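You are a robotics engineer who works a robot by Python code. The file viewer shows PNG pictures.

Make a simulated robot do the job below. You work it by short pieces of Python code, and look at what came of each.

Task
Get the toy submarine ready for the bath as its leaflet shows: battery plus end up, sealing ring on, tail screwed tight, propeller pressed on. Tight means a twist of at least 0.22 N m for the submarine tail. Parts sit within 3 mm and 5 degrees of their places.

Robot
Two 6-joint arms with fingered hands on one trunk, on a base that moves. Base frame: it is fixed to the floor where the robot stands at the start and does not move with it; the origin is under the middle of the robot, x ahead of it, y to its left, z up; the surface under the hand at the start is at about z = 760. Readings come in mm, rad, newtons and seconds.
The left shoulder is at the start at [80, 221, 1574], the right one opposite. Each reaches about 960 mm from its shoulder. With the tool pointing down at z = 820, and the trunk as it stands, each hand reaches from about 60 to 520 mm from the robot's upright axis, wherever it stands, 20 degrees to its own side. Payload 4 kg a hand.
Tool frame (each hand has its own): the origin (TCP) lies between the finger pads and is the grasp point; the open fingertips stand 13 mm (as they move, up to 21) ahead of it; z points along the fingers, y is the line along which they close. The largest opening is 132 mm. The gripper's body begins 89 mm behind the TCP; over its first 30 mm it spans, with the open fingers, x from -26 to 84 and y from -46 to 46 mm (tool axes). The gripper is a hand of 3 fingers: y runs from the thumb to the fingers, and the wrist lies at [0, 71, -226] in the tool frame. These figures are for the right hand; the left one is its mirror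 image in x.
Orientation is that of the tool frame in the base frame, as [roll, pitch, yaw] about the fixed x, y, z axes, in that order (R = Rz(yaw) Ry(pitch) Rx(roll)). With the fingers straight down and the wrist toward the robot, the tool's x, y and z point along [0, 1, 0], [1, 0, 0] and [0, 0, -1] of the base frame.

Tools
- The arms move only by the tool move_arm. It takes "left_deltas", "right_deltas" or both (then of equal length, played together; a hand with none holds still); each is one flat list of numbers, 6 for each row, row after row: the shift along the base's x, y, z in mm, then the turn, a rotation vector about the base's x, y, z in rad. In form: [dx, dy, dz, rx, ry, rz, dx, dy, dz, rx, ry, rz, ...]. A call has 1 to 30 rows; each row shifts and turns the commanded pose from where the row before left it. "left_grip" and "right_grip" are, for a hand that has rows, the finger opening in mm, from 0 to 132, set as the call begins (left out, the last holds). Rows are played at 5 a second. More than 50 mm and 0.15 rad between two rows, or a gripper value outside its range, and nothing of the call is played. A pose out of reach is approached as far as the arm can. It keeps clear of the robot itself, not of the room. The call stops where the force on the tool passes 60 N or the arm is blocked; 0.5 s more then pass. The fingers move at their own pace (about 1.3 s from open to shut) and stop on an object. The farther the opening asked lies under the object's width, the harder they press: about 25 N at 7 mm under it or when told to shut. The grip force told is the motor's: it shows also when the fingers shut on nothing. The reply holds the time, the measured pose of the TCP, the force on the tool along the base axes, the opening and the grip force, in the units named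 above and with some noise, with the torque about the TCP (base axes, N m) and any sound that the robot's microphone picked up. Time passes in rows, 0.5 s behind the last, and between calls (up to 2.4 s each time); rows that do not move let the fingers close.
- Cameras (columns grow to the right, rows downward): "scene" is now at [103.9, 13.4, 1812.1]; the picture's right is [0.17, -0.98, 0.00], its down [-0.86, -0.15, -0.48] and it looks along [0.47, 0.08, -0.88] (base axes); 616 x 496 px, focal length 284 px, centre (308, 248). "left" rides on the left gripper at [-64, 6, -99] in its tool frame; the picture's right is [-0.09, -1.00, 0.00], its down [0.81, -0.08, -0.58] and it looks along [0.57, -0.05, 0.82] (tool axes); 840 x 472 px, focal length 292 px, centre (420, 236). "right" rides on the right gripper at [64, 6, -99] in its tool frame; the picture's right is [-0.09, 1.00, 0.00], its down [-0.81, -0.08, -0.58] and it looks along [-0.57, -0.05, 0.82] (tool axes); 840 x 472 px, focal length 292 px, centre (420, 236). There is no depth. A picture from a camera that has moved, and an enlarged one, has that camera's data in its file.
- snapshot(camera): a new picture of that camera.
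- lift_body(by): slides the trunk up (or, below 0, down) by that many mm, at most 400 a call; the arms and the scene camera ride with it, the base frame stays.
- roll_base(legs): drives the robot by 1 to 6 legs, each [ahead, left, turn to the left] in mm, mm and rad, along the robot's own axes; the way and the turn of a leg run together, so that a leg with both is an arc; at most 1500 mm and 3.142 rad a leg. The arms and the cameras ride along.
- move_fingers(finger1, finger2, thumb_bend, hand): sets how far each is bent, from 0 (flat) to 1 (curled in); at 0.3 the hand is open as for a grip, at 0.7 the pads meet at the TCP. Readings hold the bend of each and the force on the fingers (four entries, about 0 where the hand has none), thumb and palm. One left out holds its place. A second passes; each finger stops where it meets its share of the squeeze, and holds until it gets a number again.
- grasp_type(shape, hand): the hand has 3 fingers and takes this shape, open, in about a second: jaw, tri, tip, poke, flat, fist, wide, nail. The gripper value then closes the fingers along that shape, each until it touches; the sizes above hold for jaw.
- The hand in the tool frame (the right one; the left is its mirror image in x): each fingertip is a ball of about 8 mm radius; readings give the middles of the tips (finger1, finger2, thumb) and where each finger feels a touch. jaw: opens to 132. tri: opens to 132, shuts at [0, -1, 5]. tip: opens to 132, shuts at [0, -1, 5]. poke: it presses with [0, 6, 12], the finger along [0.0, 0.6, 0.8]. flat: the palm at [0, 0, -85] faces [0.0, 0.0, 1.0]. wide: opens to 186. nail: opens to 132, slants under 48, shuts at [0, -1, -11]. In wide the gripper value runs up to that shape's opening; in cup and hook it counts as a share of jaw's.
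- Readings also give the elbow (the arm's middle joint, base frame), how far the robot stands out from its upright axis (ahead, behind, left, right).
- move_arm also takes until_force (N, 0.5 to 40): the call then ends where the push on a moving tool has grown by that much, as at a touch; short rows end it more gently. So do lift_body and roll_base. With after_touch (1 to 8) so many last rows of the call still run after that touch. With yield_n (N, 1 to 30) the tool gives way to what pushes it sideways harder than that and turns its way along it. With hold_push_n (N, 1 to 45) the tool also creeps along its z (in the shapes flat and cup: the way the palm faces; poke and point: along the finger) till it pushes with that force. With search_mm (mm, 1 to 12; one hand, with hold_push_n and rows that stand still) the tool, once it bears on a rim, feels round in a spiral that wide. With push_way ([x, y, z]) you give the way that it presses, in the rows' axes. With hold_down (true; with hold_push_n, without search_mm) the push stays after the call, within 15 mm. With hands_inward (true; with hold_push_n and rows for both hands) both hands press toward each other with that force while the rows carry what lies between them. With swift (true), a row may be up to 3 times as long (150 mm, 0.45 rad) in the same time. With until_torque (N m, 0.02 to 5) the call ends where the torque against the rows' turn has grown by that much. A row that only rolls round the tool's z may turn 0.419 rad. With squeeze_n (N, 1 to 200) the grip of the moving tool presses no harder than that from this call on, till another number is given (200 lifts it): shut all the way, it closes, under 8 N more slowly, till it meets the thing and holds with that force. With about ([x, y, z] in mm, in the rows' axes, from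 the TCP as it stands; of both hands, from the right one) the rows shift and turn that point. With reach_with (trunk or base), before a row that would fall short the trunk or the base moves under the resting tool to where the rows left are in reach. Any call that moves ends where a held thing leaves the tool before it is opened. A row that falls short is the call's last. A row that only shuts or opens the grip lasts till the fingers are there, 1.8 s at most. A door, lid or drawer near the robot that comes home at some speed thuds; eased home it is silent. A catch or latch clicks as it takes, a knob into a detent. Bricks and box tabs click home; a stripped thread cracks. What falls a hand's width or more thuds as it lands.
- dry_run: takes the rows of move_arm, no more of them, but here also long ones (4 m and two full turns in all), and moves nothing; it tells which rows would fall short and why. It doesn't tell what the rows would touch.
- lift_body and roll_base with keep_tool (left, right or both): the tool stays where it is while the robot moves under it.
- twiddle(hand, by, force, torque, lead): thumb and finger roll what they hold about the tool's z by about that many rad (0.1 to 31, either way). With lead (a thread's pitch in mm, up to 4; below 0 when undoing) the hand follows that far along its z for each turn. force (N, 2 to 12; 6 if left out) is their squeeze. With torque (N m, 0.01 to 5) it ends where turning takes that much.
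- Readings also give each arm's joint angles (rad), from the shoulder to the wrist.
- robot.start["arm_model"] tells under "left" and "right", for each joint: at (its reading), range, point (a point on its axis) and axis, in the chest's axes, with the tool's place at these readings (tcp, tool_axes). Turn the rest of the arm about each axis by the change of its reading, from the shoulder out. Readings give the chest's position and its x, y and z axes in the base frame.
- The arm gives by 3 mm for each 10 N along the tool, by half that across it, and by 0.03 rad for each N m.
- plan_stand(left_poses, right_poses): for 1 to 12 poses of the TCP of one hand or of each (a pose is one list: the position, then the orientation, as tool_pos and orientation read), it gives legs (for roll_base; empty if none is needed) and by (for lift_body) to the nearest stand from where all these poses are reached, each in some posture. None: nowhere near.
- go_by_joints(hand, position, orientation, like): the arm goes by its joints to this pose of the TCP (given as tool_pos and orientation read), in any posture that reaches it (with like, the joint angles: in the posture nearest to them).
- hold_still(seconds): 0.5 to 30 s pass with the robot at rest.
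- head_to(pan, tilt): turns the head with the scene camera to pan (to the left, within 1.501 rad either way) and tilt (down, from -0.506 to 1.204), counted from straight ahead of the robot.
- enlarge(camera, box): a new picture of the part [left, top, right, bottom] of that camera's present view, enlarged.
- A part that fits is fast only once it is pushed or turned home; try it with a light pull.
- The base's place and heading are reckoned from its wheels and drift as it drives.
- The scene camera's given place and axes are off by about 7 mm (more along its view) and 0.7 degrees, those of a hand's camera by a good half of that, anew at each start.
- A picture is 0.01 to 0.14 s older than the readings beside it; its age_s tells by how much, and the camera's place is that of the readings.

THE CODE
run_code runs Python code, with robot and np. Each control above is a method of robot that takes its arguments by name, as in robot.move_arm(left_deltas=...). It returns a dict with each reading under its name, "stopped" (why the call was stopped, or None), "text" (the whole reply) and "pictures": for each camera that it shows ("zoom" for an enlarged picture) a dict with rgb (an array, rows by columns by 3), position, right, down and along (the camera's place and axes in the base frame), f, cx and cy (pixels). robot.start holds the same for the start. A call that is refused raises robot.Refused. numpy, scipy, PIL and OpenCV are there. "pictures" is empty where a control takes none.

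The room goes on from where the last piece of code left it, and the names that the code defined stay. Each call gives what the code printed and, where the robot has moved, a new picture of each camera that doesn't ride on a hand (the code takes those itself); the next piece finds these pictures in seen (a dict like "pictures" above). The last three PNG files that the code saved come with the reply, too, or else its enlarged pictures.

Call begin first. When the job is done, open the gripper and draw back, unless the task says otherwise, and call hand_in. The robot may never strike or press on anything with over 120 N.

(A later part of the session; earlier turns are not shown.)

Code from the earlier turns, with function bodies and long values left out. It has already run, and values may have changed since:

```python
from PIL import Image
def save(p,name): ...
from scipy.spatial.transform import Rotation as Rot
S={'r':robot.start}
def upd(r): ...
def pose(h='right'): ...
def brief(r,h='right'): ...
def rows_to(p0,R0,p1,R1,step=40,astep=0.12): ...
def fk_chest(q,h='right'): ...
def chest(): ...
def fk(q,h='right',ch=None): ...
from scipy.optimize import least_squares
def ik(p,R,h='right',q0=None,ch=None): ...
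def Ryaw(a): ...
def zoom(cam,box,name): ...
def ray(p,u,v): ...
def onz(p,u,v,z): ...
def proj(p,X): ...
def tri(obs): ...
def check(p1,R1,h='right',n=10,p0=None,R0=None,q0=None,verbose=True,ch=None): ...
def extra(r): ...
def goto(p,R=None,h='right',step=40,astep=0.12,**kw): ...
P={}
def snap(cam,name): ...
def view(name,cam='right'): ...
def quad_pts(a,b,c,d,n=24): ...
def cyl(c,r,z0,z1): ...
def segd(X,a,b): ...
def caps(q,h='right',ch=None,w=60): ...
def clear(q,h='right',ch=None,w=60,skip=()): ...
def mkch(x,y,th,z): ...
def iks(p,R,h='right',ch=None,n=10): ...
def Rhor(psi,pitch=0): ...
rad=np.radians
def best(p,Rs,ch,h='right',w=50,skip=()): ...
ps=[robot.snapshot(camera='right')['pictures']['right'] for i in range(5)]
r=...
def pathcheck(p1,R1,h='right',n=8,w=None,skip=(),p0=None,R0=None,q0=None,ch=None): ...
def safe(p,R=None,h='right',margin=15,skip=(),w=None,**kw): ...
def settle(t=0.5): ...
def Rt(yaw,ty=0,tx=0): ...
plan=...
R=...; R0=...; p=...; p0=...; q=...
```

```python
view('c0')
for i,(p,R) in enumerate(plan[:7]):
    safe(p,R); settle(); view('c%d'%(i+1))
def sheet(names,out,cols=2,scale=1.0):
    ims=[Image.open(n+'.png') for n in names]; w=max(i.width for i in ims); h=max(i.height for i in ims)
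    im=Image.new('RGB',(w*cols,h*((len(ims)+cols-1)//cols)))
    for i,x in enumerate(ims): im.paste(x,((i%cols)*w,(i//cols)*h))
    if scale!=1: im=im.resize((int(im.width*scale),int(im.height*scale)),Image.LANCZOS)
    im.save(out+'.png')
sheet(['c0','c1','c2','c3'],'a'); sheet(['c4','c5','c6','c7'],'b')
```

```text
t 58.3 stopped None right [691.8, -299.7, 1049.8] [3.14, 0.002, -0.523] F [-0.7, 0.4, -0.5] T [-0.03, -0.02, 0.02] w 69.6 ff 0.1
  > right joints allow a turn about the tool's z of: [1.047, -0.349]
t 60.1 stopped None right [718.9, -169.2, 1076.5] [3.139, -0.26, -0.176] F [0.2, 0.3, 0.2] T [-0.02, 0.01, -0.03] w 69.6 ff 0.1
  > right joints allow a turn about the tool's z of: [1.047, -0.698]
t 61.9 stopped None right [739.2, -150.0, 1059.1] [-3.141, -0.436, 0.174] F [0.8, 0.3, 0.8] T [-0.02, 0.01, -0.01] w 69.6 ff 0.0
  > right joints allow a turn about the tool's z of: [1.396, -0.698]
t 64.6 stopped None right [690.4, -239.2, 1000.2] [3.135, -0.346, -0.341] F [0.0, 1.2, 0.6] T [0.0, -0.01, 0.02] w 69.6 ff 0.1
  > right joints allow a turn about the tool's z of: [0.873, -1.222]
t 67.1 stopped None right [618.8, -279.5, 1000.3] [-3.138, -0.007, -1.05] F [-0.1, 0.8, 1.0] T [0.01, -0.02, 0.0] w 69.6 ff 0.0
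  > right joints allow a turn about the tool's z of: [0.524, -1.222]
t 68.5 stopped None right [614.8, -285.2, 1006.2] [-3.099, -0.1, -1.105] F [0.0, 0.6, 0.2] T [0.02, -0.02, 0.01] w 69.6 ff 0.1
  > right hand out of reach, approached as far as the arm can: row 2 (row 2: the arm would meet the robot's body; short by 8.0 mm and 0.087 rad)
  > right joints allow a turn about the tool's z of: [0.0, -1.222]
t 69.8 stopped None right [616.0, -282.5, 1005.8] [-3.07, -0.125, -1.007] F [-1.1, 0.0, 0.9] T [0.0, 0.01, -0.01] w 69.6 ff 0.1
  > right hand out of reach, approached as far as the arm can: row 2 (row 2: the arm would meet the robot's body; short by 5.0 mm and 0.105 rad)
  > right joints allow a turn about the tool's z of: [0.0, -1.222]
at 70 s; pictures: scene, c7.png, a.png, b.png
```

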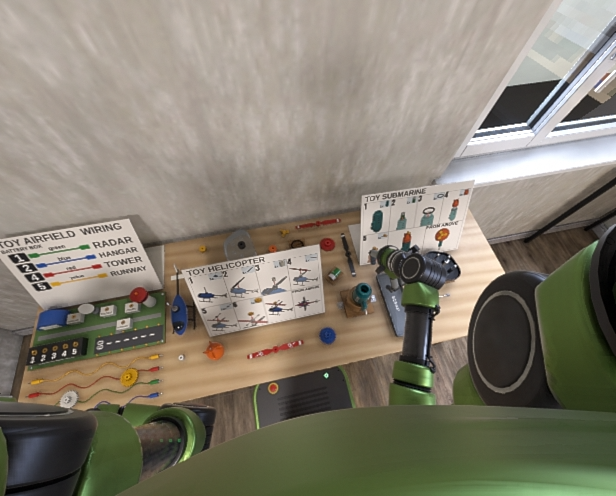

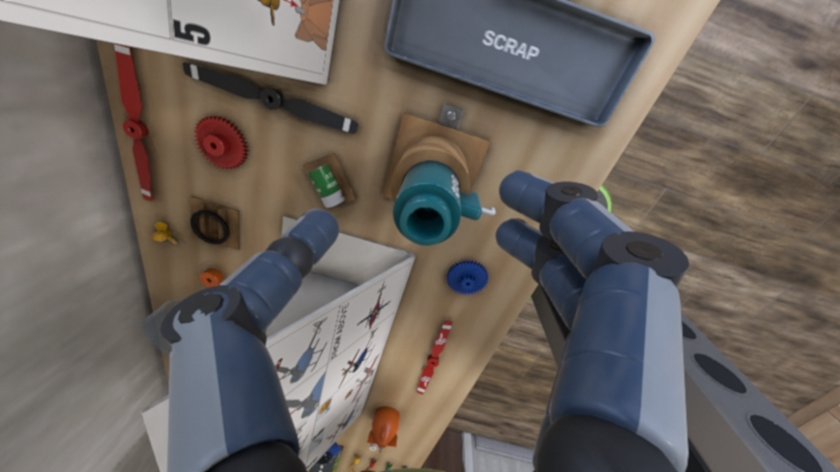

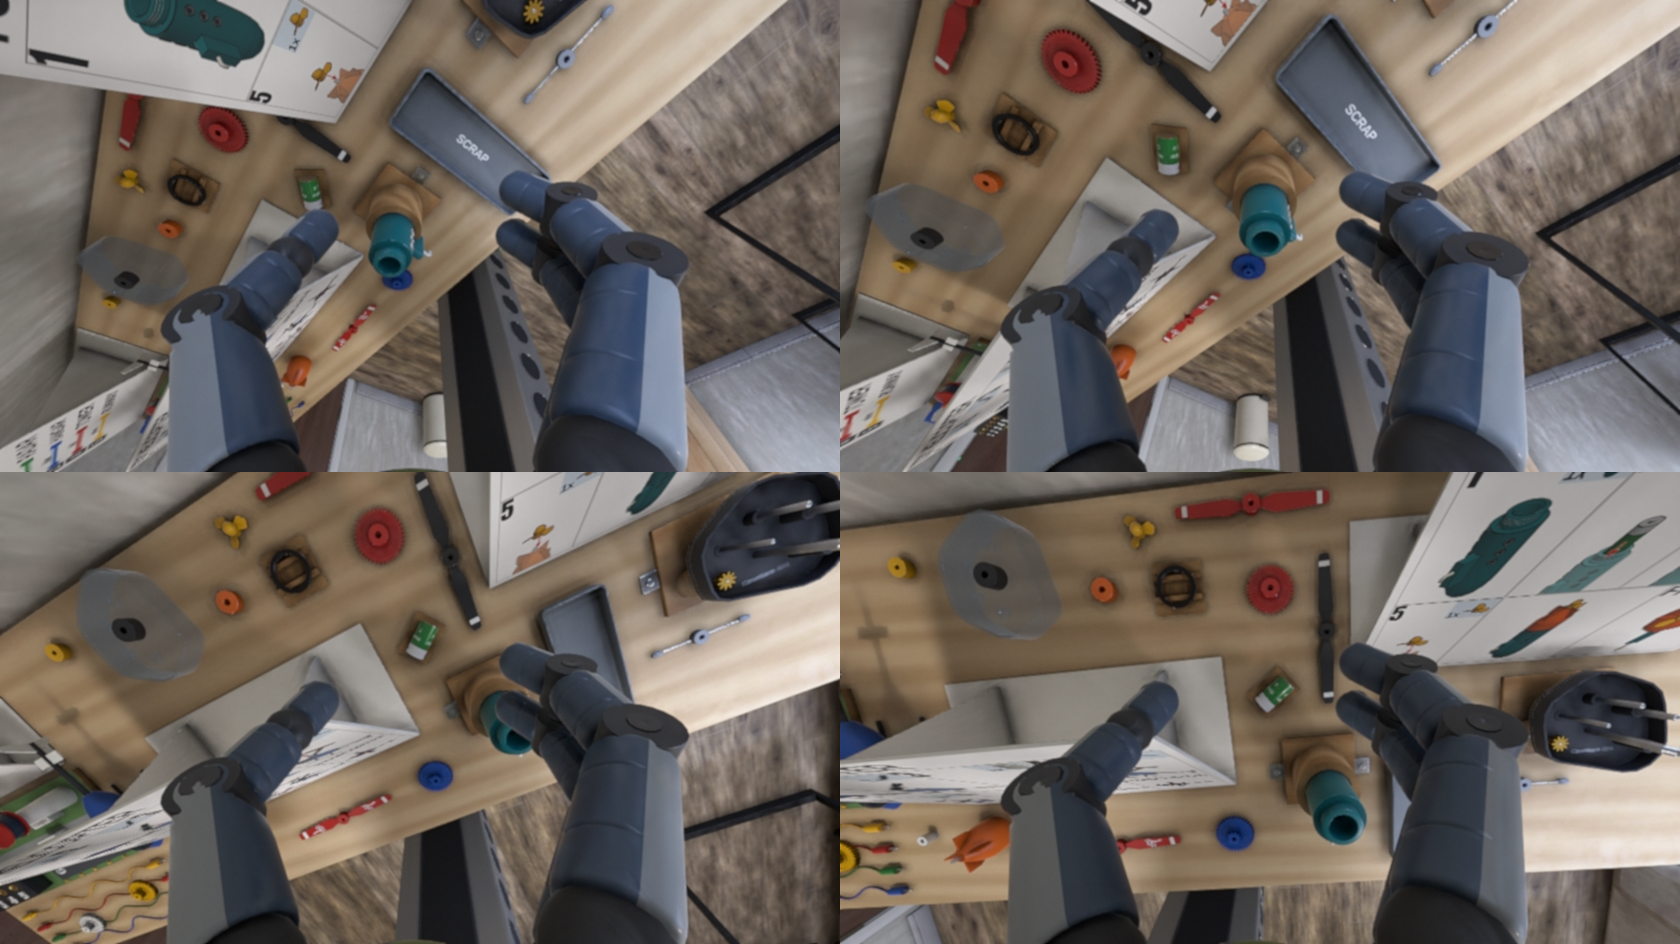

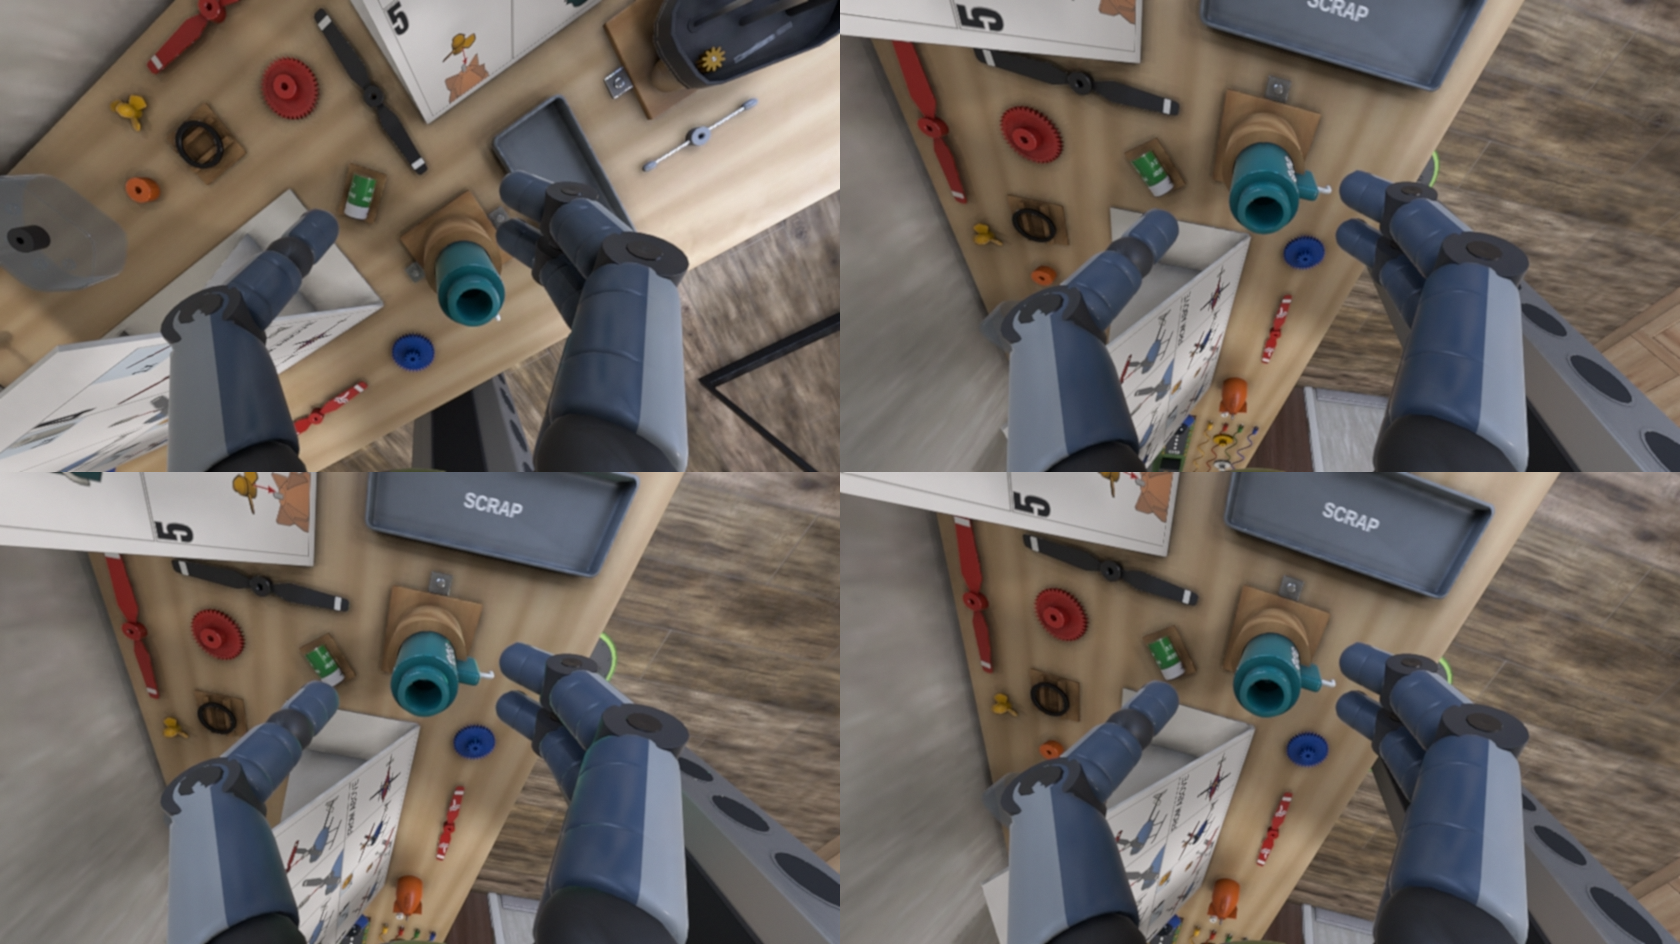

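```python
import cv2
from scipy.sparse import lil_matrix
CAL={'right':np.zeros(6),'left':np.zeros(6),'scene':np.zeros(6)}
def camRt(p,cal=None):
    R=np.array([p['right'],p['down'],p['along']]).T; u,_,vt=np.linalg.svd(R); R=u@vt
    t=np.array(p['position'],float)
    if cal is None: cal=CAL[p.get('cam','scene')]
    return R@Rot.from_rotvec(cal[3:]).as_matrix(), t+R@cal[:3]
def projc(p,X,cal=None):
    R,t=camRt(p,cal); d=(np.atleast_2d(X)-t)@R
    return np.c_[p['cx']+p['f']*d[:,0]/d[:,2],p['cy']+p['f']*d[:,1]/d[:,2]]
def rayc(p,u,v,cal=None):
    R,t=camRt(p,cal); d=R@np.array([(u-p['cx'])/p['f'],(v-p['cy'])/p['f'],1]); return t,d/np.linalg.norm(d)
def ray(p,u,v): return rayc(p,u,v)
def rect(p,z,x0,x1,y0,y1,s=1.5):
    # top view: up = +x, left = +y
    xs=x1-(np.arange(int((x1-x0)*s))+.5)/s; ys=y1-(np.arange(int((y1-y0)*s))+.5)/s
    X,Y=np.meshgrid(xs,ys,indexing='ij'); uv=projc(p,np.c_[X.ravel(),Y.ravel(),np.full(X.size,z)])-0.5
    mu=uv[:,0].reshape(X.shape).astype(np.float32); mv=uv[:,1].reshape(X.shape).astype(np.float32)
    return cv2.remap(np.asarray(p['rgb']).astype(np.uint8),mu,mv,cv2.INTER_CUBIC),mu,mv
fm=np.full((472,840),255,np.uint8)
cv2.fillPoly(fm,[np.array([[155,472],[155,300],[215,270],[300,200],[345,205],[345,250],[275,340],[310,472]]),np.array([[490,165],[600,170],[700,245],[700,472],[525,472],[535,310],[488,255]])],0)
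sift=cv2.SIFT_create(contrastThreshold=0.015)
def feats(p):
    im,mu,mv=rect(p,765,380,980,-620,330,1.3)
    m=cv2.remap(fm,mu,mv,cv2.INTER_NEAREST); m=cv2.erode(m,np.ones((15,15)))
    g=cv2.cvtColor(im,cv2.COLOR_RGB2GRAY)
    k,d=sift.detectAndCompute(g,m); xy=np.array([a.pt for a in k])
    uv=np.c_[cv2.remap(mu,xy[:,:1].astype(np.float32),xy[:,1:].astype(np.float32),cv2.INTER_LINEAR),cv2.remap(mv,xy[:,:1].astype(np.float32),xy[:,1:].astype(np.float32),cv2.INTER_LINEAR)]+0.5
    return xy,uv,d,im
CV=[P['c%d'%i] for i in range(8)]
F=[feats(p) for p in CV]
bf=cv2.BFMatcher(); M=[]
for i in range(8):
    for j in range(i+1,8):
        n=0
        for a,b in bf.knnMatch(F[i][2],F[j][2],k=2):
            if a.distance<0.75*b.distance and np.linalg.norm(F[i][0][a.queryIdx]-F[j][0][a.trainIdx])<25:
                M.append((i,j,F[i][1][a.queryIdx],F[j][1][a.trainIdx])); n+=1
        print(n,end=' ')
def epi(cals,M,CV):
    out=[]
    Rt_=[camRt(p,c) for p,c in zip(CV,cals)]
    I=np.array([m[0] for m in M]); J=np.array([m[1] for m in M]); U=np.array([m[2] for m in M]); W=np.array([m[3] for m in M])
    Rs=np.array([r for r,t in Rt_]); ts=np.array([t for r,t in Rt_]); f=CV[0]['f']
    a=np.einsum('nij,nj->ni',Rs[I],np.c_[(U-[420,236])/f,np.ones(len(U))]); b=np.einsum('nij,nj->ni',Rs[J],np.c_[(W-[420,236])/f,np.ones(len(U))])
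    t=ts[J]-ts[I]; e=np.einsum('ni,ni->n',np.cross(a,b),t)
    la=np.einsum('nji,nj->ni',Rs[I],np.cross(b,t)); lb=np.einsum('nji,nj->ni',Rs[J],np.cross(t,a))
    return f*e/np.sqrt((la[:,:2]**2).sum(1)+(lb[:,:2]**2).sum(1))
print('\nraw',np.median(np.abs(epi([np.zeros(6)]*8,M,CV))))
def res(x): return np.r_[epi([x]*8,M,CV)/0.4,x[:3]/3,x[3:]/0.005]
s=least_squares(res,np.zeros(6),loss='soft_l1',x_scale=[1,1,1,.003,.003,.003]); print(s.x,np.median(np.abs(epi([s.x]*8,M,CV))))
def res2(x):
    c=x[:6]; d=x[6:].reshape(8,6)
    return np.r_[epi([c+k for k in d],M,CV)/0.4,c[:3]/3,c[3:]/0.005,(d[:,:3]/0.5).ravel(),(d[:,3:]/0.002).ravel()]
s2=least_squares(res2,np.zeros(54),loss='soft_l1',x_scale=[1,1,1,.003,.003,.003]*9); print(s2.x.reshape(-1,6),np.median(np.abs(epi([s2.x[:6]+k for k in s2.x[6:].reshape(8,6)],M,CV))))
print('sd',np.sqrt(np.diag(np.linalg.inv(s2.jac.T@s2.jac)))[:6])
```

```text
126 37 21 42 48 52 46 75 37 109 72 77 92 140 137 37 32 43 58 20 15 24 35 40 46 231 253 340 
raw 0.4861454780651295
[ 0.736 -5.518 -6.934 -0.01   0.002 -0.02 ] 0.3618230658840235
[[ 1.214 -3.782 -1.714 -0.006 -0.001 -0.004]
 [-0.091  1.044 -0.032  0.    -0.001 -0.001]
 [-1.152  0.257 -0.293 -0.    -0.001 -0.001]
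 [ 0.828 -0.473 -0.218 -0.001  0.     0.   ]
 [-0.237 -0.249  0.264  0.     0.    -0.001]
 [ 0.042  0.369  0.4    0.001  0.001  0.001]
 [-0.405 -0.34   0.193 -0.001  0.001  0.001]
 [ 0.184  0.021 -0.117 -0.     0.     0.   ]
 [ 1.285 -0.239 -0.178 -0.    -0.001  0.   ]] 0.17810484043240035
sd [1.056 1.104 2.165 0.002 0.002 0.004]
at 70 s; pictures: none, as the robot has not moved
```

```python
from PIL import ImageDraw
def zoom(cam,box,name):
    r=robot.enlarge(camera=cam,box=[int(round(b)) for b in box]); p=dict(r['pictures']['zoom']); p['cam']=cam; p['name']=name
    if cam!='scene': p['tp']=np.array(S['r'][cam+'_tool_pos']); p['tR']=Rot.from_euler('xyz',S['r'][cam+'_orientation'])
    P[name]=p; save(p,name+'.png'); return p
def ball(p,c,r,cal=None):
    R,t=camRt(p,cal); d=c-t; D=np.linalg.norm(d); d/=D
    a=np.cross(d,[0.3,0.2,1]); a/=np.linalg.norm(a); b=np.cross(d,a); th=np.linspace(0,2*np.pi,60)
    cc=t+d*(D-r*r/D); rr=r*np.sqrt(1-r*r/D/D)
    return projc(p,cc+rr*(np.cos(th)[:,None]*a+np.sin(th)[:,None]*b),cal)
def circ(c,r,n=(0,0,1),k=72):
    n=np.array(n,float); n/=np.linalg.norm(n); a=np.cross(n,[0.31,0.93,0.2]); a/=np.linalg.norm(a); b=np.cross(n,a); th=np.linspace(0,2*np.pi,k)
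    return np.array(c)+r*(np.cos(th)[:,None]*a+np.sin(th)[:,None]*b)
def draw(p,curves,name,gamma=1.0):
    a=np.asarray(p['rgb']).astype(float); a=(255*(a/255)**gamma).astype(np.uint8)
    im=Image.fromarray(a); d=ImageDraw.Draw(im)
    for uv,col in curves:
        uv=np.array(uv)-0.5
        if len(uv)==1: d.ellipse([uv[0,0]-2,uv[0,1]-2,uv[0,0]+2,uv[0,1]+2],fill=col)
        else: d.line([tuple(x) for x in uv],fill=col,width=1)
    im.save(name+'.png')
c_est=s2.x[:6].copy()
safe([650,-270,1020],Rt(-128),right_grip=40); r=settle(1.0)
tips=np.mean([settle()['right_fingertips'] for i in range(2)],0); print(tips)
p=zoom('right',[320,160,560,295],'ft')
cur=[]
for t in tips:
    c=p['tp']+p['tR'].apply(t); cur+=[(ball(p,c,8,np.zeros(6)),'red'),(ball(p,c,8,c_est),'lime')]
draw(p,cur,'a')
print({k:v for k,v in p.items() if k!='rgb'})
print('mount',p['tR'].inv().apply(p['position']-p['tp']),p['tR'].inv().apply(p['along']))
```

```text
t 71.6 stopped None right [651.3, -270.7, 1020.7] [3.137, 0.002, -0.657] F [-0.4, 0.7, 0.4] T [0.0, -0.05, 0.01] w 38.8 ff 0.1
  > right joints allow a turn about the tool's z of: [0.873, -0.698]
[[ 11.5  27.8   5.3]
 [-11.9  28.4   4.4]
 [  0.2 -29.6   4.5]]
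{'position': array([ 699.5, -314.5, 1120.2]), 'right': array([-0.684, -0.729,  0.001]), 'down': array([-0.596,  0.56 ,  0.576]), 'along': array([-0.421,  0.394, -0.817]), 'f': 1022.5, 'cx': 350.1, 'cy': 265.7, 'age_s': 0.041, 'cam': 'right', 'name': 'ft', 'tp': array([ 650.8, -270.4, 1020.7]), 'tR': Rotation.from_matrix(array([[ 0.791, -0.612, -0.003],
                            [-0.612, -0.791, -0.001],
                            [-0.002,  0.003, -1.   ]]))}
mount [ 65.307   5.304 -99.617] [-0.572 -0.056  0.818]
at 74 s; pictures: scene, ft.png, a.png
```

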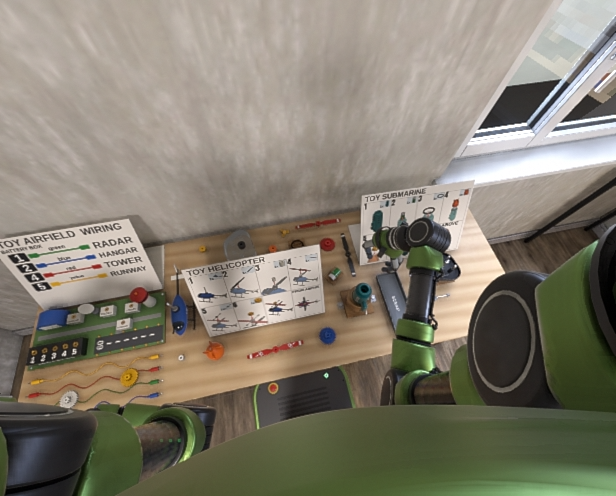

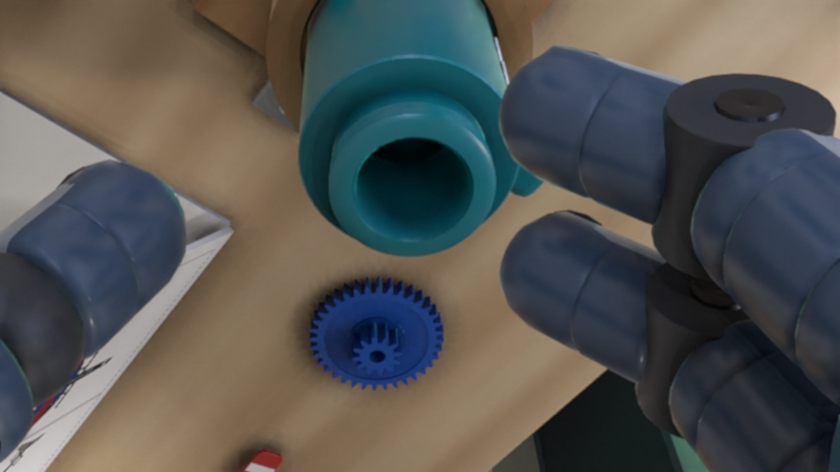

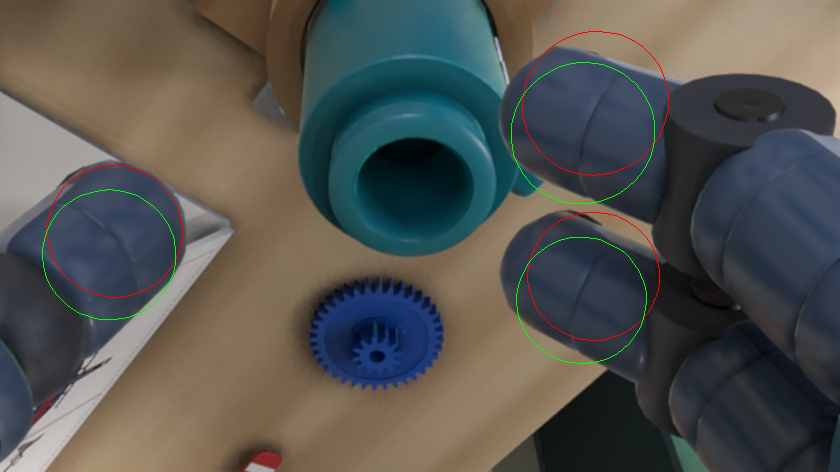

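```python
for p in CV+[P['ft']]:
    R,t=camRt(p,np.zeros(6))
    print(p['tR'].inv().apply(p['position']-p['tp']),(p['tR'].inv()*Rot.from_matrix(R)).as_rotvec())
CAL['right']=np.array([1.2,-3.3,-1.5,-0.006,-0.001,-0.004])
def zoom_at(cam,X,half,name):
    p=view('tmp_'+cam,cam) if cam!='scene' else dict(robot.snapshot(camera='scene')['pictures']['scene'],cam='scene')
    u,v=projc(p,X)[0]; W,H=(840,472) if cam!='scene' else (616,496)
    hh=half*H/W; u=np.clip(u,half,W-half); v=np.clip(v,hh,H-hh)
    return zoom(cam,[u-half,v-hh,u+half,v+hh],name)
HULL=np.array([598,-240,909.]); BAT=np.array([705,-163,778.])
zoom_at('right',HULL,70,'h1'); zoom_at('right',BAT,70,'b1')
safe([690,-200,980],Rt(-100,20),right_grip=70); settle()
zoom_at('right',HULL,70,'h2'); zoom_at('right',BAT,70,'b2')
safe([640,-200,980],Rt(-140,15),right_grip=70); settle()
zoom_at('right',HULL,70,'h3'); zoom_at('right',BAT,70,'b3')
sheet(['h1','b1','h2','b2','h3','b3'],'a')
```

```text
[ 66.187   5.116 -98.33 ] [-0.466 -0.508  1.607]
[ 64.3     7.382 -98.912] [-0.466 -0.508  1.605]
[ 63.743   5.27  -98.93 ] [-0.461 -0.51   1.607]
[ 64.112   6.134 -99.319] [-0.462 -0.507  1.606]
[ 63.718   6.319 -99.447] [-0.458 -0.512  1.606]
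[ 64.877   5.529 -99.557] [-0.463 -0.509  1.606]
[ 63.824   5.931 -98.816] [-0.463 -0.508  1.606]
[ 63.496   3.897 -99.631] [-0.464 -0.507  1.603]
[ 65.307   5.304 -99.617] [-0.461 -0.509  1.607]
t 75.0 stopped None right [688.8, -198.9, 980.4] [3.139, -0.354, -0.173] F [-0.1, -0.2, -0.1] T [0.02, -0.02, 0.01] w 69.7 ff 0.2
  > right joints allow a turn about the tool's z of: [1.047, -1.396]
t 77.2 stopped None right [643.2, -201.0, 980.9] [3.138, -0.262, -0.867] F [0.1, 0.1, 0.8] T [0.01, 0.0, 0.03] w 69.7 ff 0.0
  > right joints allow a turn about the tool's z of: [0.175, -1.571]
at 78 s; pictures: scene, tmp_right.png, b3.png, a.png
```

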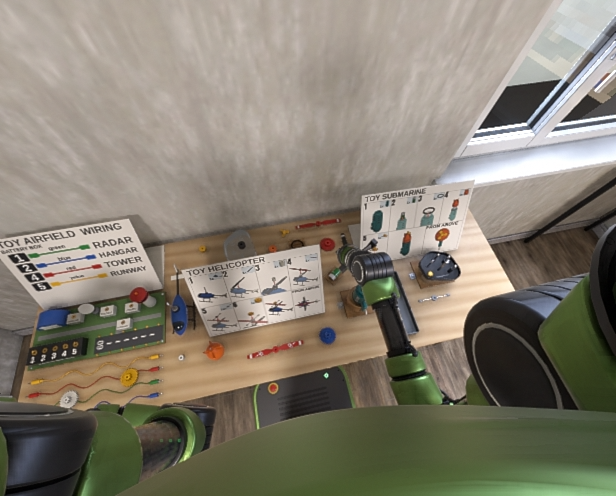

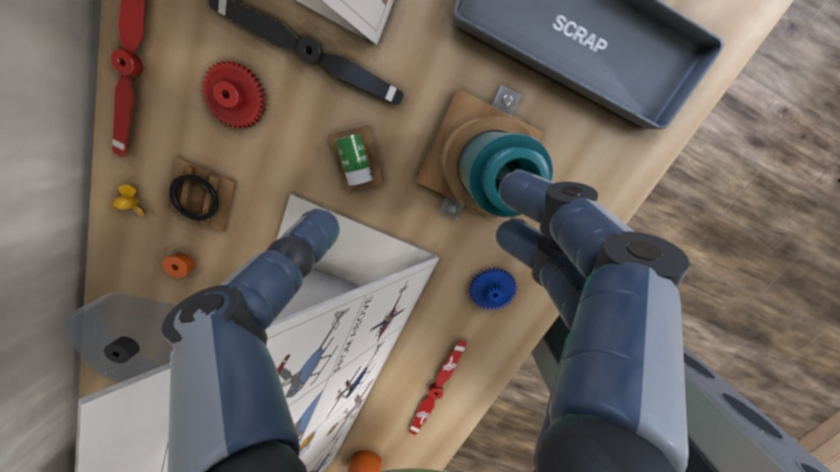

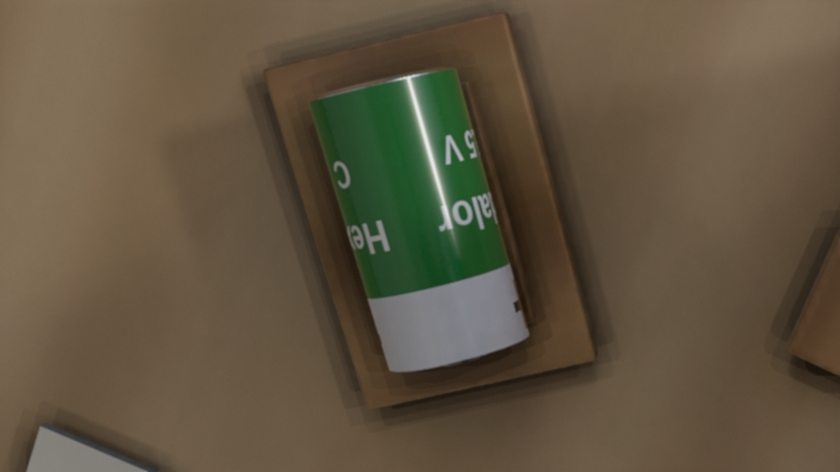

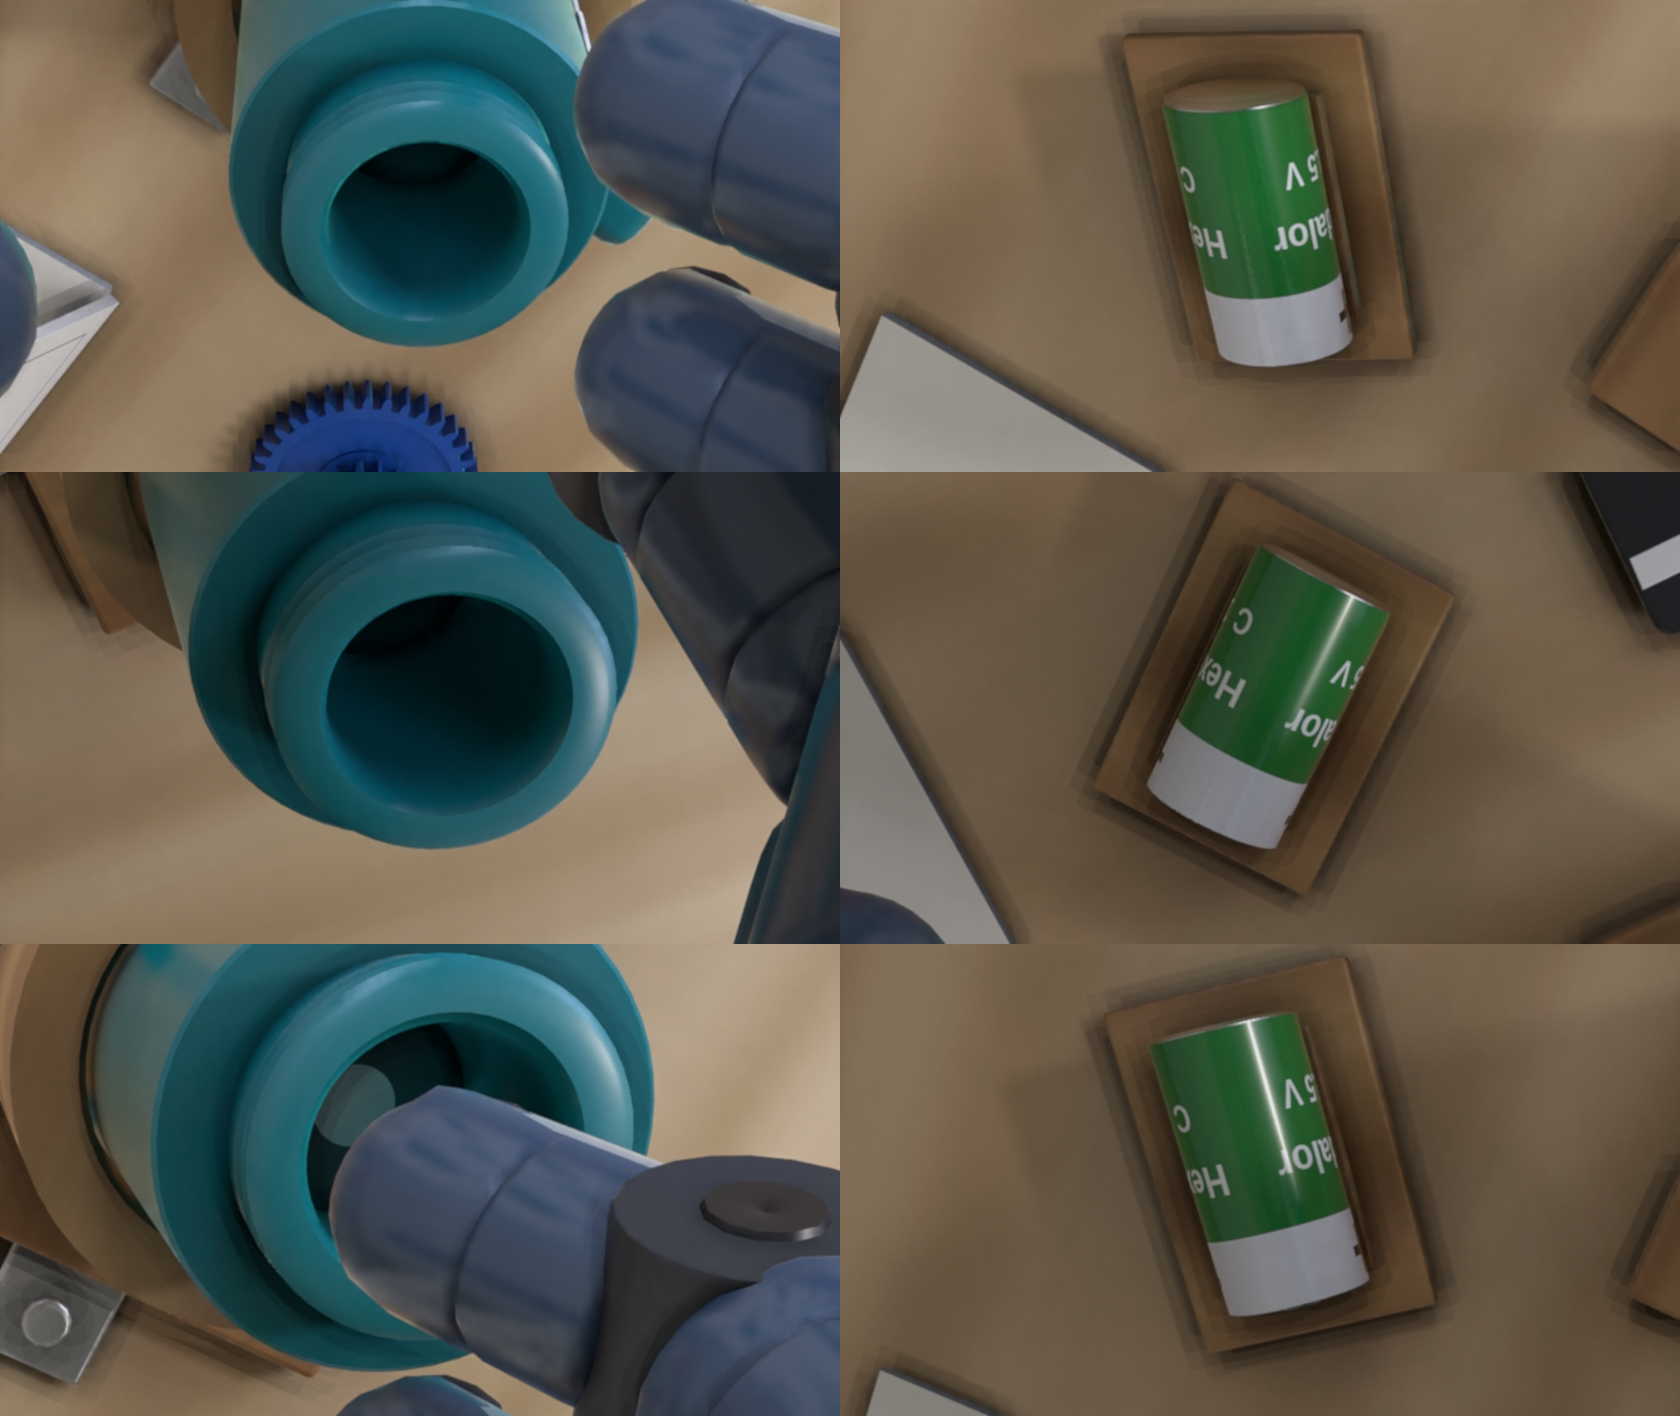

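```python
def ext(uv): return {'l':uv[:,0].min(),'r':uv[:,0].max(),'t':uv[:,1].min(),'b':uv[:,1].max()}
obsb=[('h1',dict(l=328,r=531,t=142,b=322)),('h2',dict(l=326,r=573,t=122,b=344)),('h3',dict(l=306,t=68))]
obss=[('h1',dict(l=230,t=3)),('h2',dict(l=188,r=637)),('h3',dict(l=153,r=654,b=428))]
obsn=[('h1',dict(l=282,r=568,b=346)),('h2',dict(l=268,r=617,b=377)),('h3',dict(l=238,r=634,t=10))]
def f(x):
    out=[]
    for obs,z,r in((obsb,x[2],x[3]),(obss,x[4],x[5]),(obsn,x[2]-2,x[6])):
        for n,o in obs:
            e=ext(projc(P[n],circ([x[0],x[1],z],r,k=200)))
            out+=[e[k]-o[k] for k in o]
    return np.array(out)
s=least_squares(f,[598,-240,909,14,895,27,20]); print(s.x,s.fun.round(1))
HX=s.x.copy()
# battery silhouette corners: minus-left, minus-right, plus-left, plus-right
bo={'b1':[(323,101),(467,92),(381,352),(513,338)],'b2':[(421,73),(551,139),(307,315),(440,374)],'b3':[(311,103),(456,70),(391,370),(529,337)]}
def fb(x):
    c=x[:3]; a=np.array([np.cos(x[3]),np.sin(x[3]),0]); out=[]
    for n,pts in bo.items():
        R,t=camRt(P[n]); 
        for k,(sg,sd) in enumerate([(-1,1),(-1,-1),(1,1),(1,-1)]):
            e=c+sg*x[4]/2*a; v=t-e; v-=a*(v@a); D=np.linalg.norm(v); v/=D; sdv=np.cross(v,a)
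            ca=x[5]/D; X=e+x[5]*(ca*v-sd*np.sqrt(1-ca*ca)*sdv)
            out+=list(projc(P[n],X)[0]-pts[k])
    return np.array(out)
s=least_squares(fb,[705,-163,778,rad(142),48,13]); print(s.x,np.degrees(s.x[3]),s.fun.round(1))
BX=s.x.copy()
print('cradle corner',tri([(P['b1'],284,36),(P['b2'],399,6),(P['b3'],265,70)]),tri([(P['b1'],572,357),(P['b2'],466,423),(P['b3'],595,360)]))
```

```text
[ 599.012 -242.481  912.023   14.218  896.793   27.516   20.134] [-3.8 -0.5 -0.8 -4.1 -2.3 -0.4  4.4  1.4 -5.2  4.6  2.4 -2.2  3.3  3.2 -1.4 -1.  -0.2 -0.4  4.  -2.1  1.4  1.5  1.9  1.7 -2.2 -0.3]
[ 706.104 -164.512  776.683    2.406   47.166   12.812] 137.87850646462277 [ 1.9  2.3  1.1 -1.5  2.2  1.3  1.2 -1.1 -0.4 -0.6  0.5  2.   1.7 -2.2 -3.6  1.5 -2.5 -0.4 -1.2 -1.1 -0.8  0.8 -0.8 -1.3]
cradle corner (array([ 745.138, -168.083,  762.683]), [0.38, 0.27, 0.3]) (array([ 668.388, -158.876,  763.357]), [0.5, 0.15, 0.37])
at 78 s; pictures: none, as the robot has not moved
```

```python
HULL=np.array([599,-242.5,912.]); BAT=BX[:3].copy(); ba=np.array([np.cos(BX[3]),np.sin(BX[3]),0])
print('gearbox',onz(P['c3'],765,248,830),tri([(P['c3'],721,273),(P['c2'],727,109),(P['c4'],714,59)]),tri([(P['c2'],781,31),(P['c3'],785,223)]))
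print('sub corner',tri([(P['c2'],490,114),(P['c4'],427,123),(P['c1'],372,70),(P['c7'],326,84)]))
Rpick=Ryaw(BX[3]-np.pi-np.pi/2)
Ppick=BAT+8*ba+[0,0,5.5]
print(Ppick,Rpick.as_matrix())
for zc in (1574,1520,1480):
    c,A=chest(); ch=(np.array([c[0],c[1],zc]),A); print(zc)
    q,e=ik(Ppick+[0,0,180],Rpick,ch=ch); p0,R0=Ppick+[0,0,180],Rpick
    for p,R,sk in [(Ppick,Rpick,()),(Ppick+[0,0,170],Rpick,()),(np.array([660,-230,990]),Rpick,()),(HULL+[0,0,80],Rhor(rad(95)),()),(HULL+[0,0,22],Rhor(rad(95)),('hull',))]:
        q,e,cl=pathcheck(p,R,w=46,skip=sk,p0=p0,R0=R0,q0=q,ch=ch); print('  ',p,q,round(e,1),cl); p0,R0=p,R
```

```text
gearbox [ 721.173 -545.288  830.   ] (array([ 687.597, -503.141,  831.787]), [0.73, 0.85, 0.58]) (array([ 752.5  , -485.768,  892.095]), [0.84, 0.84])
sub corner (array([ 748.332, -267.956,  756.871]), [1.43, 1.28, 4.2, 2.01])
[ 700.17  -159.146  782.183] [[ 0.742 -0.671  0.   ]
 [-0.671 -0.742 -0.   ]
 [ 0.     0.    -1.   ]]
1574
   [ 700.17  -159.146  782.183] [ 0.072  0.052  0.     1.027  0.753 -0.66   1.922] 0.0 (26, 'wrist', 'heli')
   [ 700.17  -159.146  952.183] [ 0.072 -0.107  0.     1.728  0.487 -1.109  2.327] 0.0 (26, 'wrist', 'heli')
   [ 660 -230  990] [ 0.291 -0.217  0.     1.942  0.562 -1.307  2.18 ] 0.0 (37, 'thb', 'heli')
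   [ 599.  -242.5  992. ] [ 0.951  0.024  0.     1.005  1.495 -1.692  2.597] 0.0 (51, 'cam', 'hull')
   [ 599.  -242.5  934. ] [ 0.951  0.254  0.     0.439  1.459 -1.661  2.261] 0.0 (43, 'wrist', 'gearbox')
1520
   [ 700.17  -159.146  782.183] [ 0.072 -0.033  0.     1.304  0.618 -0.809  2.102] 0.0 (26, 'wrist', 'heli')
   [ 700.17  -159.146  952.183] [ 0.072 -0.103  0.     1.882  0.457 -1.249  2.404] 0.0 (26, 'wrist', 'heli')
   [ 660 -230  990] [ 0.291 -0.199  0.     2.084  0.545 -1.444  2.266] 0.0 (37, 'thb', 'heli')
   [ 599.  -242.5  992. ] [ 0.95  -0.069  0.     1.293  1.52  -1.704  2.793] 0.0 (51, 'cam', 'hull')
   [ 599.  -242.5  934. ] [ 0.951  0.033  0.     0.98   1.493 -1.691  2.581] 0.0 (43, 'wrist', 'gearbox')
1480
   [ 700.17  -159.146  782.183] [ 0.072 -0.072  0.     1.468  0.558 -0.913  2.194] 0.0 (26, 'wrist', 'heli')
   [ 700.17  -159.146  952.183] [ 0.072 -0.086  0.     1.983  0.443 -1.355  2.457] 0.0 (26, 'wrist', 'heli')
   [ 660 -230  990] [ 0.291 -0.169  0.     2.177  0.54  -1.549  2.33 ] 0.0 (37, 'thb', 'heli')
   [ 599.  -242.5  992. ] [ 0.95  -0.114  0.     1.464  1.538 -1.709  2.92 ] 0.0 (51, 'cam', 'hull')
   [ 599.  -242.5  934. ] [ 0.95  -0.044  0.     1.207  1.512 -1.701  2.732] 0.0 (43, 'wrist', 'gearbox')
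at 78 s; pictures: none, as the robot has not moved
```

```python
safe([680,-200,1030],Rpick,right_grip=48)
r=upd(robot.lift_body(by=-55)); brief(r); extra(r)
safe(Ppick+[0,0,170],Rpick)
safe(Ppick+[0,0,50],Rpick,step=25); settle()
p=zoom('right',[315,110,525,228],'b4')
def batcurves(p,c,a,L=47.2,r=12.9,col='red'):
    return [(projc(p,circ(c+s*L/2*a,r,a)),col) for s in(-1,1)]
draw(p,batcurves(p,BAT,ba),'a'); view('v')
```

```text
t 78.9 stopped None right [678.4, -200.0, 1029.4] [-3.141, -0.002, -0.738] F [0.4, -0.2, 0.2] T [0.01, 0.0, 0.02] w 45.6 ff 0.1
  > right joints allow a turn about the tool's z of: [0.524, -1.047]
t 80.0 stopped None right [678.2, -199.5, 974.1] [-3.141, -0.004, -0.738] F [-0.5, -0.3, -0.5] T [0.0, -0.01, 0.02] w 48.2 ff 0.1
t 81.0 stopped None right [701.4, -157.9, 950.7] [3.142, 0.01, -0.739] F [0.5, -0.2, -0.4] T [-0.03, -0.01, -0.04] w 48.2 ff 0.1
  > right joints allow a turn about the tool's z of: [0.349, -1.222]
t 82.4 stopped None right [700.3, -161.1, 834.0] [3.137, -0.001, -0.737] F [-0.2, 0.3, 0.8] T [0.0, -0.02, 0.01] w 48.2 ff 0.2
  > right joints allow a turn about the tool's z of: [0.524, -2.094]
at 83 s; pictures: scene, b4.png, a.png, v.png
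```

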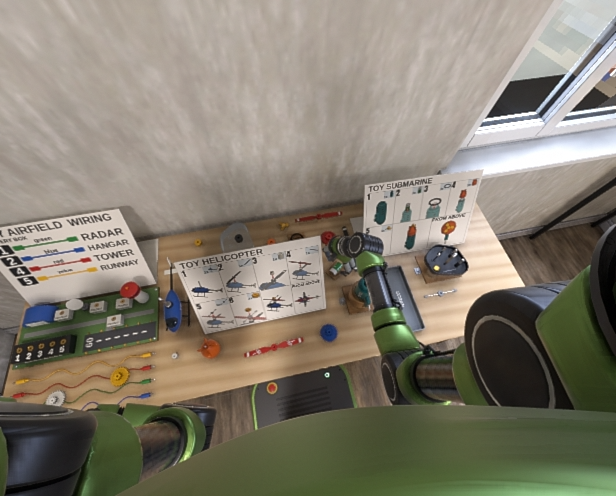

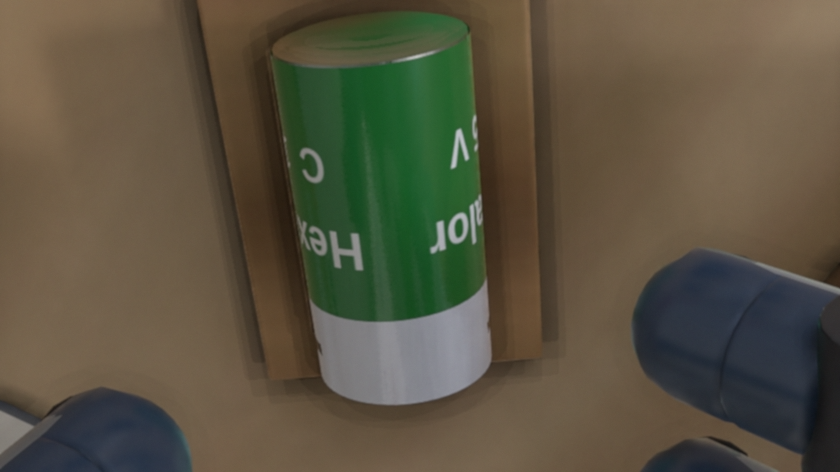

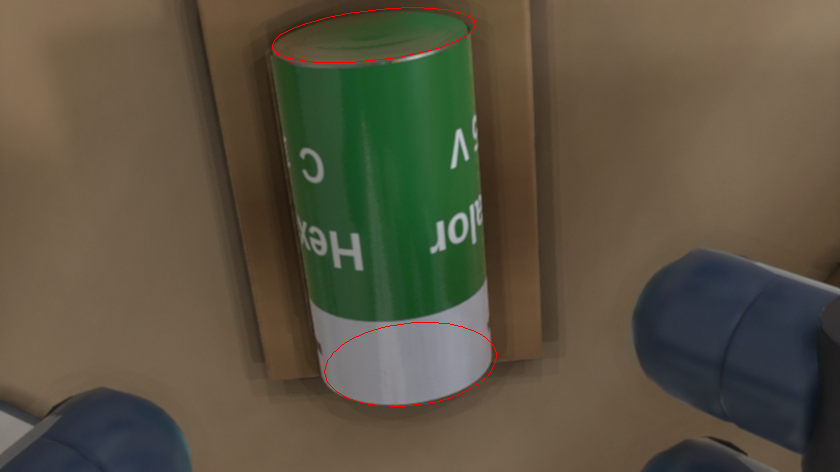

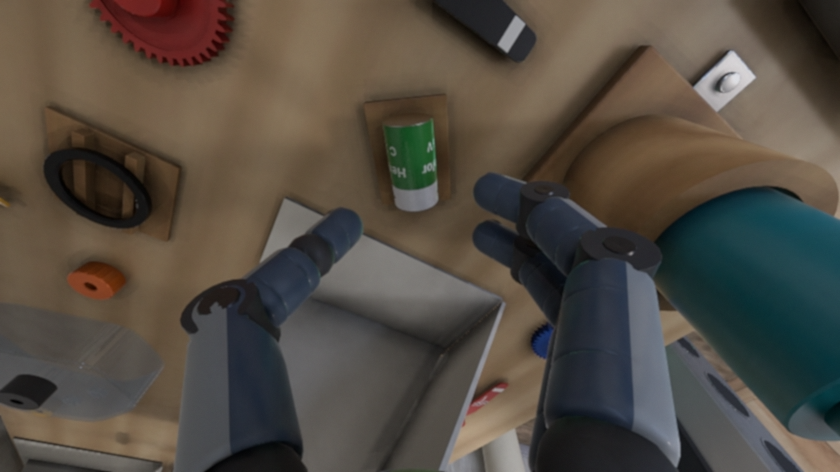

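```python
MR=Rot.from_rotvec([-0.4624,-0.509,1.606]); MT=np.array([64.2,5.9,-99.1])
def toolcam(p):
    R,t=camRt(p,np.zeros(6)); Rt_=Rot.from_matrix(R)*MR.inv(); return t-Rt_.apply(MT),Rt_
def rel(d,rv=(0,0,0),h='right',n=1,**kw):
    row=list(np.array(d,float)/n)+list(np.array(rv,float)/n)
    r=upd(robot.move_arm(**{h+'_deltas':[float(x) for x in row]*n},**kw)); brief(r,h); extra(r); return r
tp,tR=toolcam(P['b4']); print(tp,tR.as_euler('xyz'))
d=Ppick-tp; print(d)
rel(d+[0,0,10],n=4,until_force=4)
settle(); p=zoom('right',[315,150,525,268],'b5'); tp,tR=toolcam(p); print(tp,tR.inv().apply(BAT-tp))
draw(p,batcurves(p,BAT,ba),'a')
```

```text
[ 699.314 -161.023  833.54 ] [ 3.136 -0.002 -0.739]
[  0.856   1.877 -51.357]
t 85.0 stopped None right [699.9, -158.2, 792.4] [3.139, -0.003, -0.737] F [-0.4, 0.5, -0.2] T [0.01, 0.01, -0.03] w 48.2 ff 0.0
  > right joints allow a turn about the tool's z of: [0.524, -5.585]
[ 698.862 -158.258  792.297] [ 9.546 -0.32  15.625]
at 86 s; pictures: scene, b5.png, a.png
```

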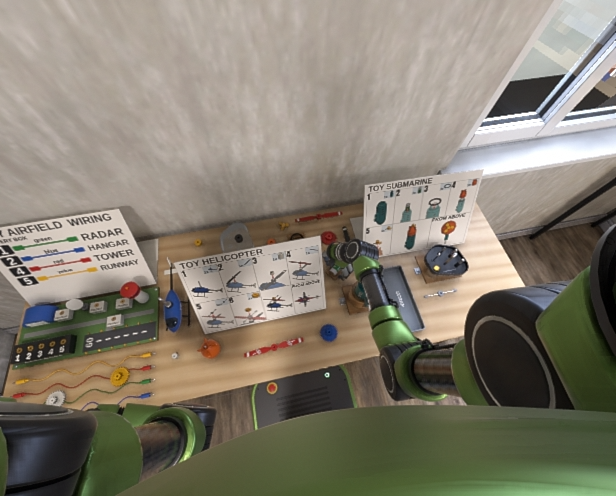

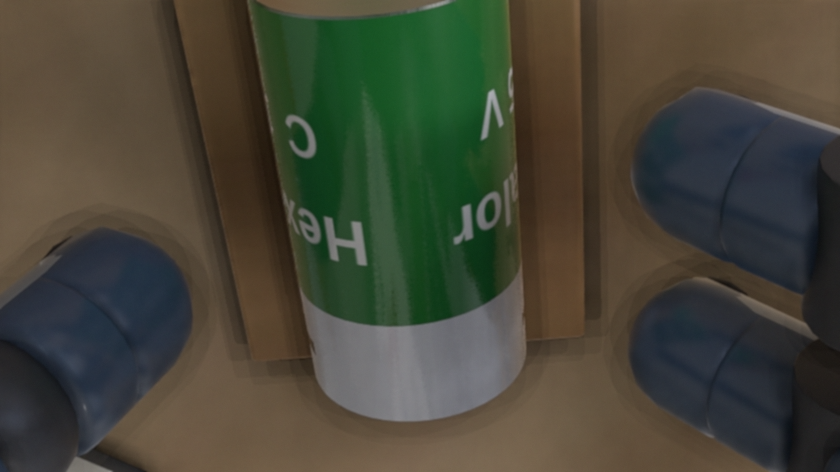

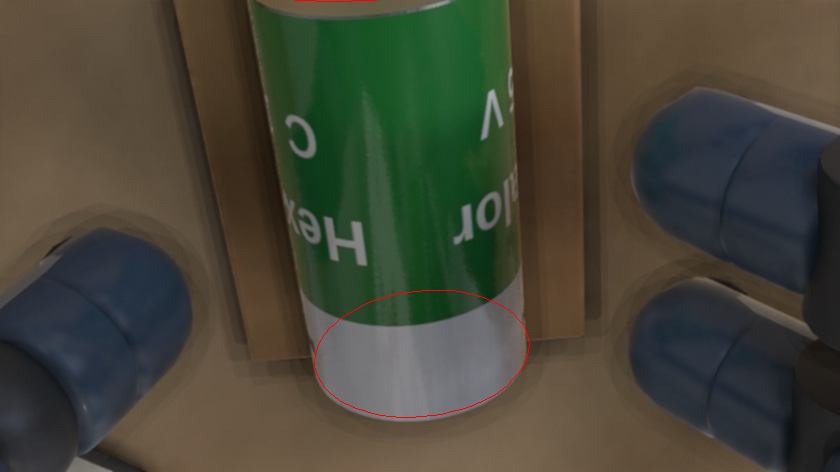

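```python
rel(-1.0*ba+[0,0,-10.3],n=3,until_force=3)
r=rel([0,0,0],n=3,right_grip=0,squeeze_n=12); print(r['right_fingertips'],r['right_finger forces'])
r=settle(); brief(r); p=zoom('right',[315,130,525,248],'b6'); print(toolcam(p)[0])
r=rel([0,0,25],n=4); print(r['right_fingertips'],r['right_finger forces'])
r=settle(); brief(r); p=zoom('right',[300,120,540,255],'b7')
```

```text
t 86.6 stopped None right [700.7, -158.8, 781.5] [3.139, -0.001, -0.739] F [0.4, -0.7, 0.2] T [0.04, 0.0, 0.01] w 48.2 ff 0.1
  > right joints allow a turn about the tool's z of: [0.524, -5.585]
t 88.2 stopped None right [700.8, -158.7, 781.3] [3.139, -0.001, -0.737] F [-0.1, -0.2, 0.1] T [0.03, 0.02, -0.02] w 22.9 ff 12.3
  > right joints allow a turn about the tool's z of: [0.524, -5.585]
[[11.9, 18.7, 5.3], [-12.0, 18.7, 5.3], [-0.3, -19.2, 2.9]] [5.0, 5.1, 0.0, 0.0, 9.9, 0.0]
t 88.7 stopped None right [700.8, -158.7, 781.4] [3.139, -0.001, -0.737] F [0.1, -1.0, 0.0] T [-0.02, 0.02, -0.01] w 22.9 ff 12.0
[ 701.493 -159.907  781.822]
t 90.0 stopped None right [699.9, -160.0, 807.4] [3.14, -0.003, -0.73] F [0.0, -0.1, -0.5] T [0.02, 0.0, 0.0] w 22.9 ff 12.2
  > right joints allow a turn about the tool's z of: [0.524, -5.585]
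[[11.9, 18.7, 5.3], [-12.0, 18.7, 5.3], [-0.3, -19.2, 2.9]] [5.1, 5.3, 0.0, 0.1, 10.6, 0.1]
t 90.5 stopped None right [700.2, -159.9, 807.4] [3.14, -0.003, -0.732] F [0.6, 0.5, -0.4] T [0.0, 0.01, 0.02] w 22.9 ff 12.1
at 90 s; pictures: scene, b6.png, b7.png
```

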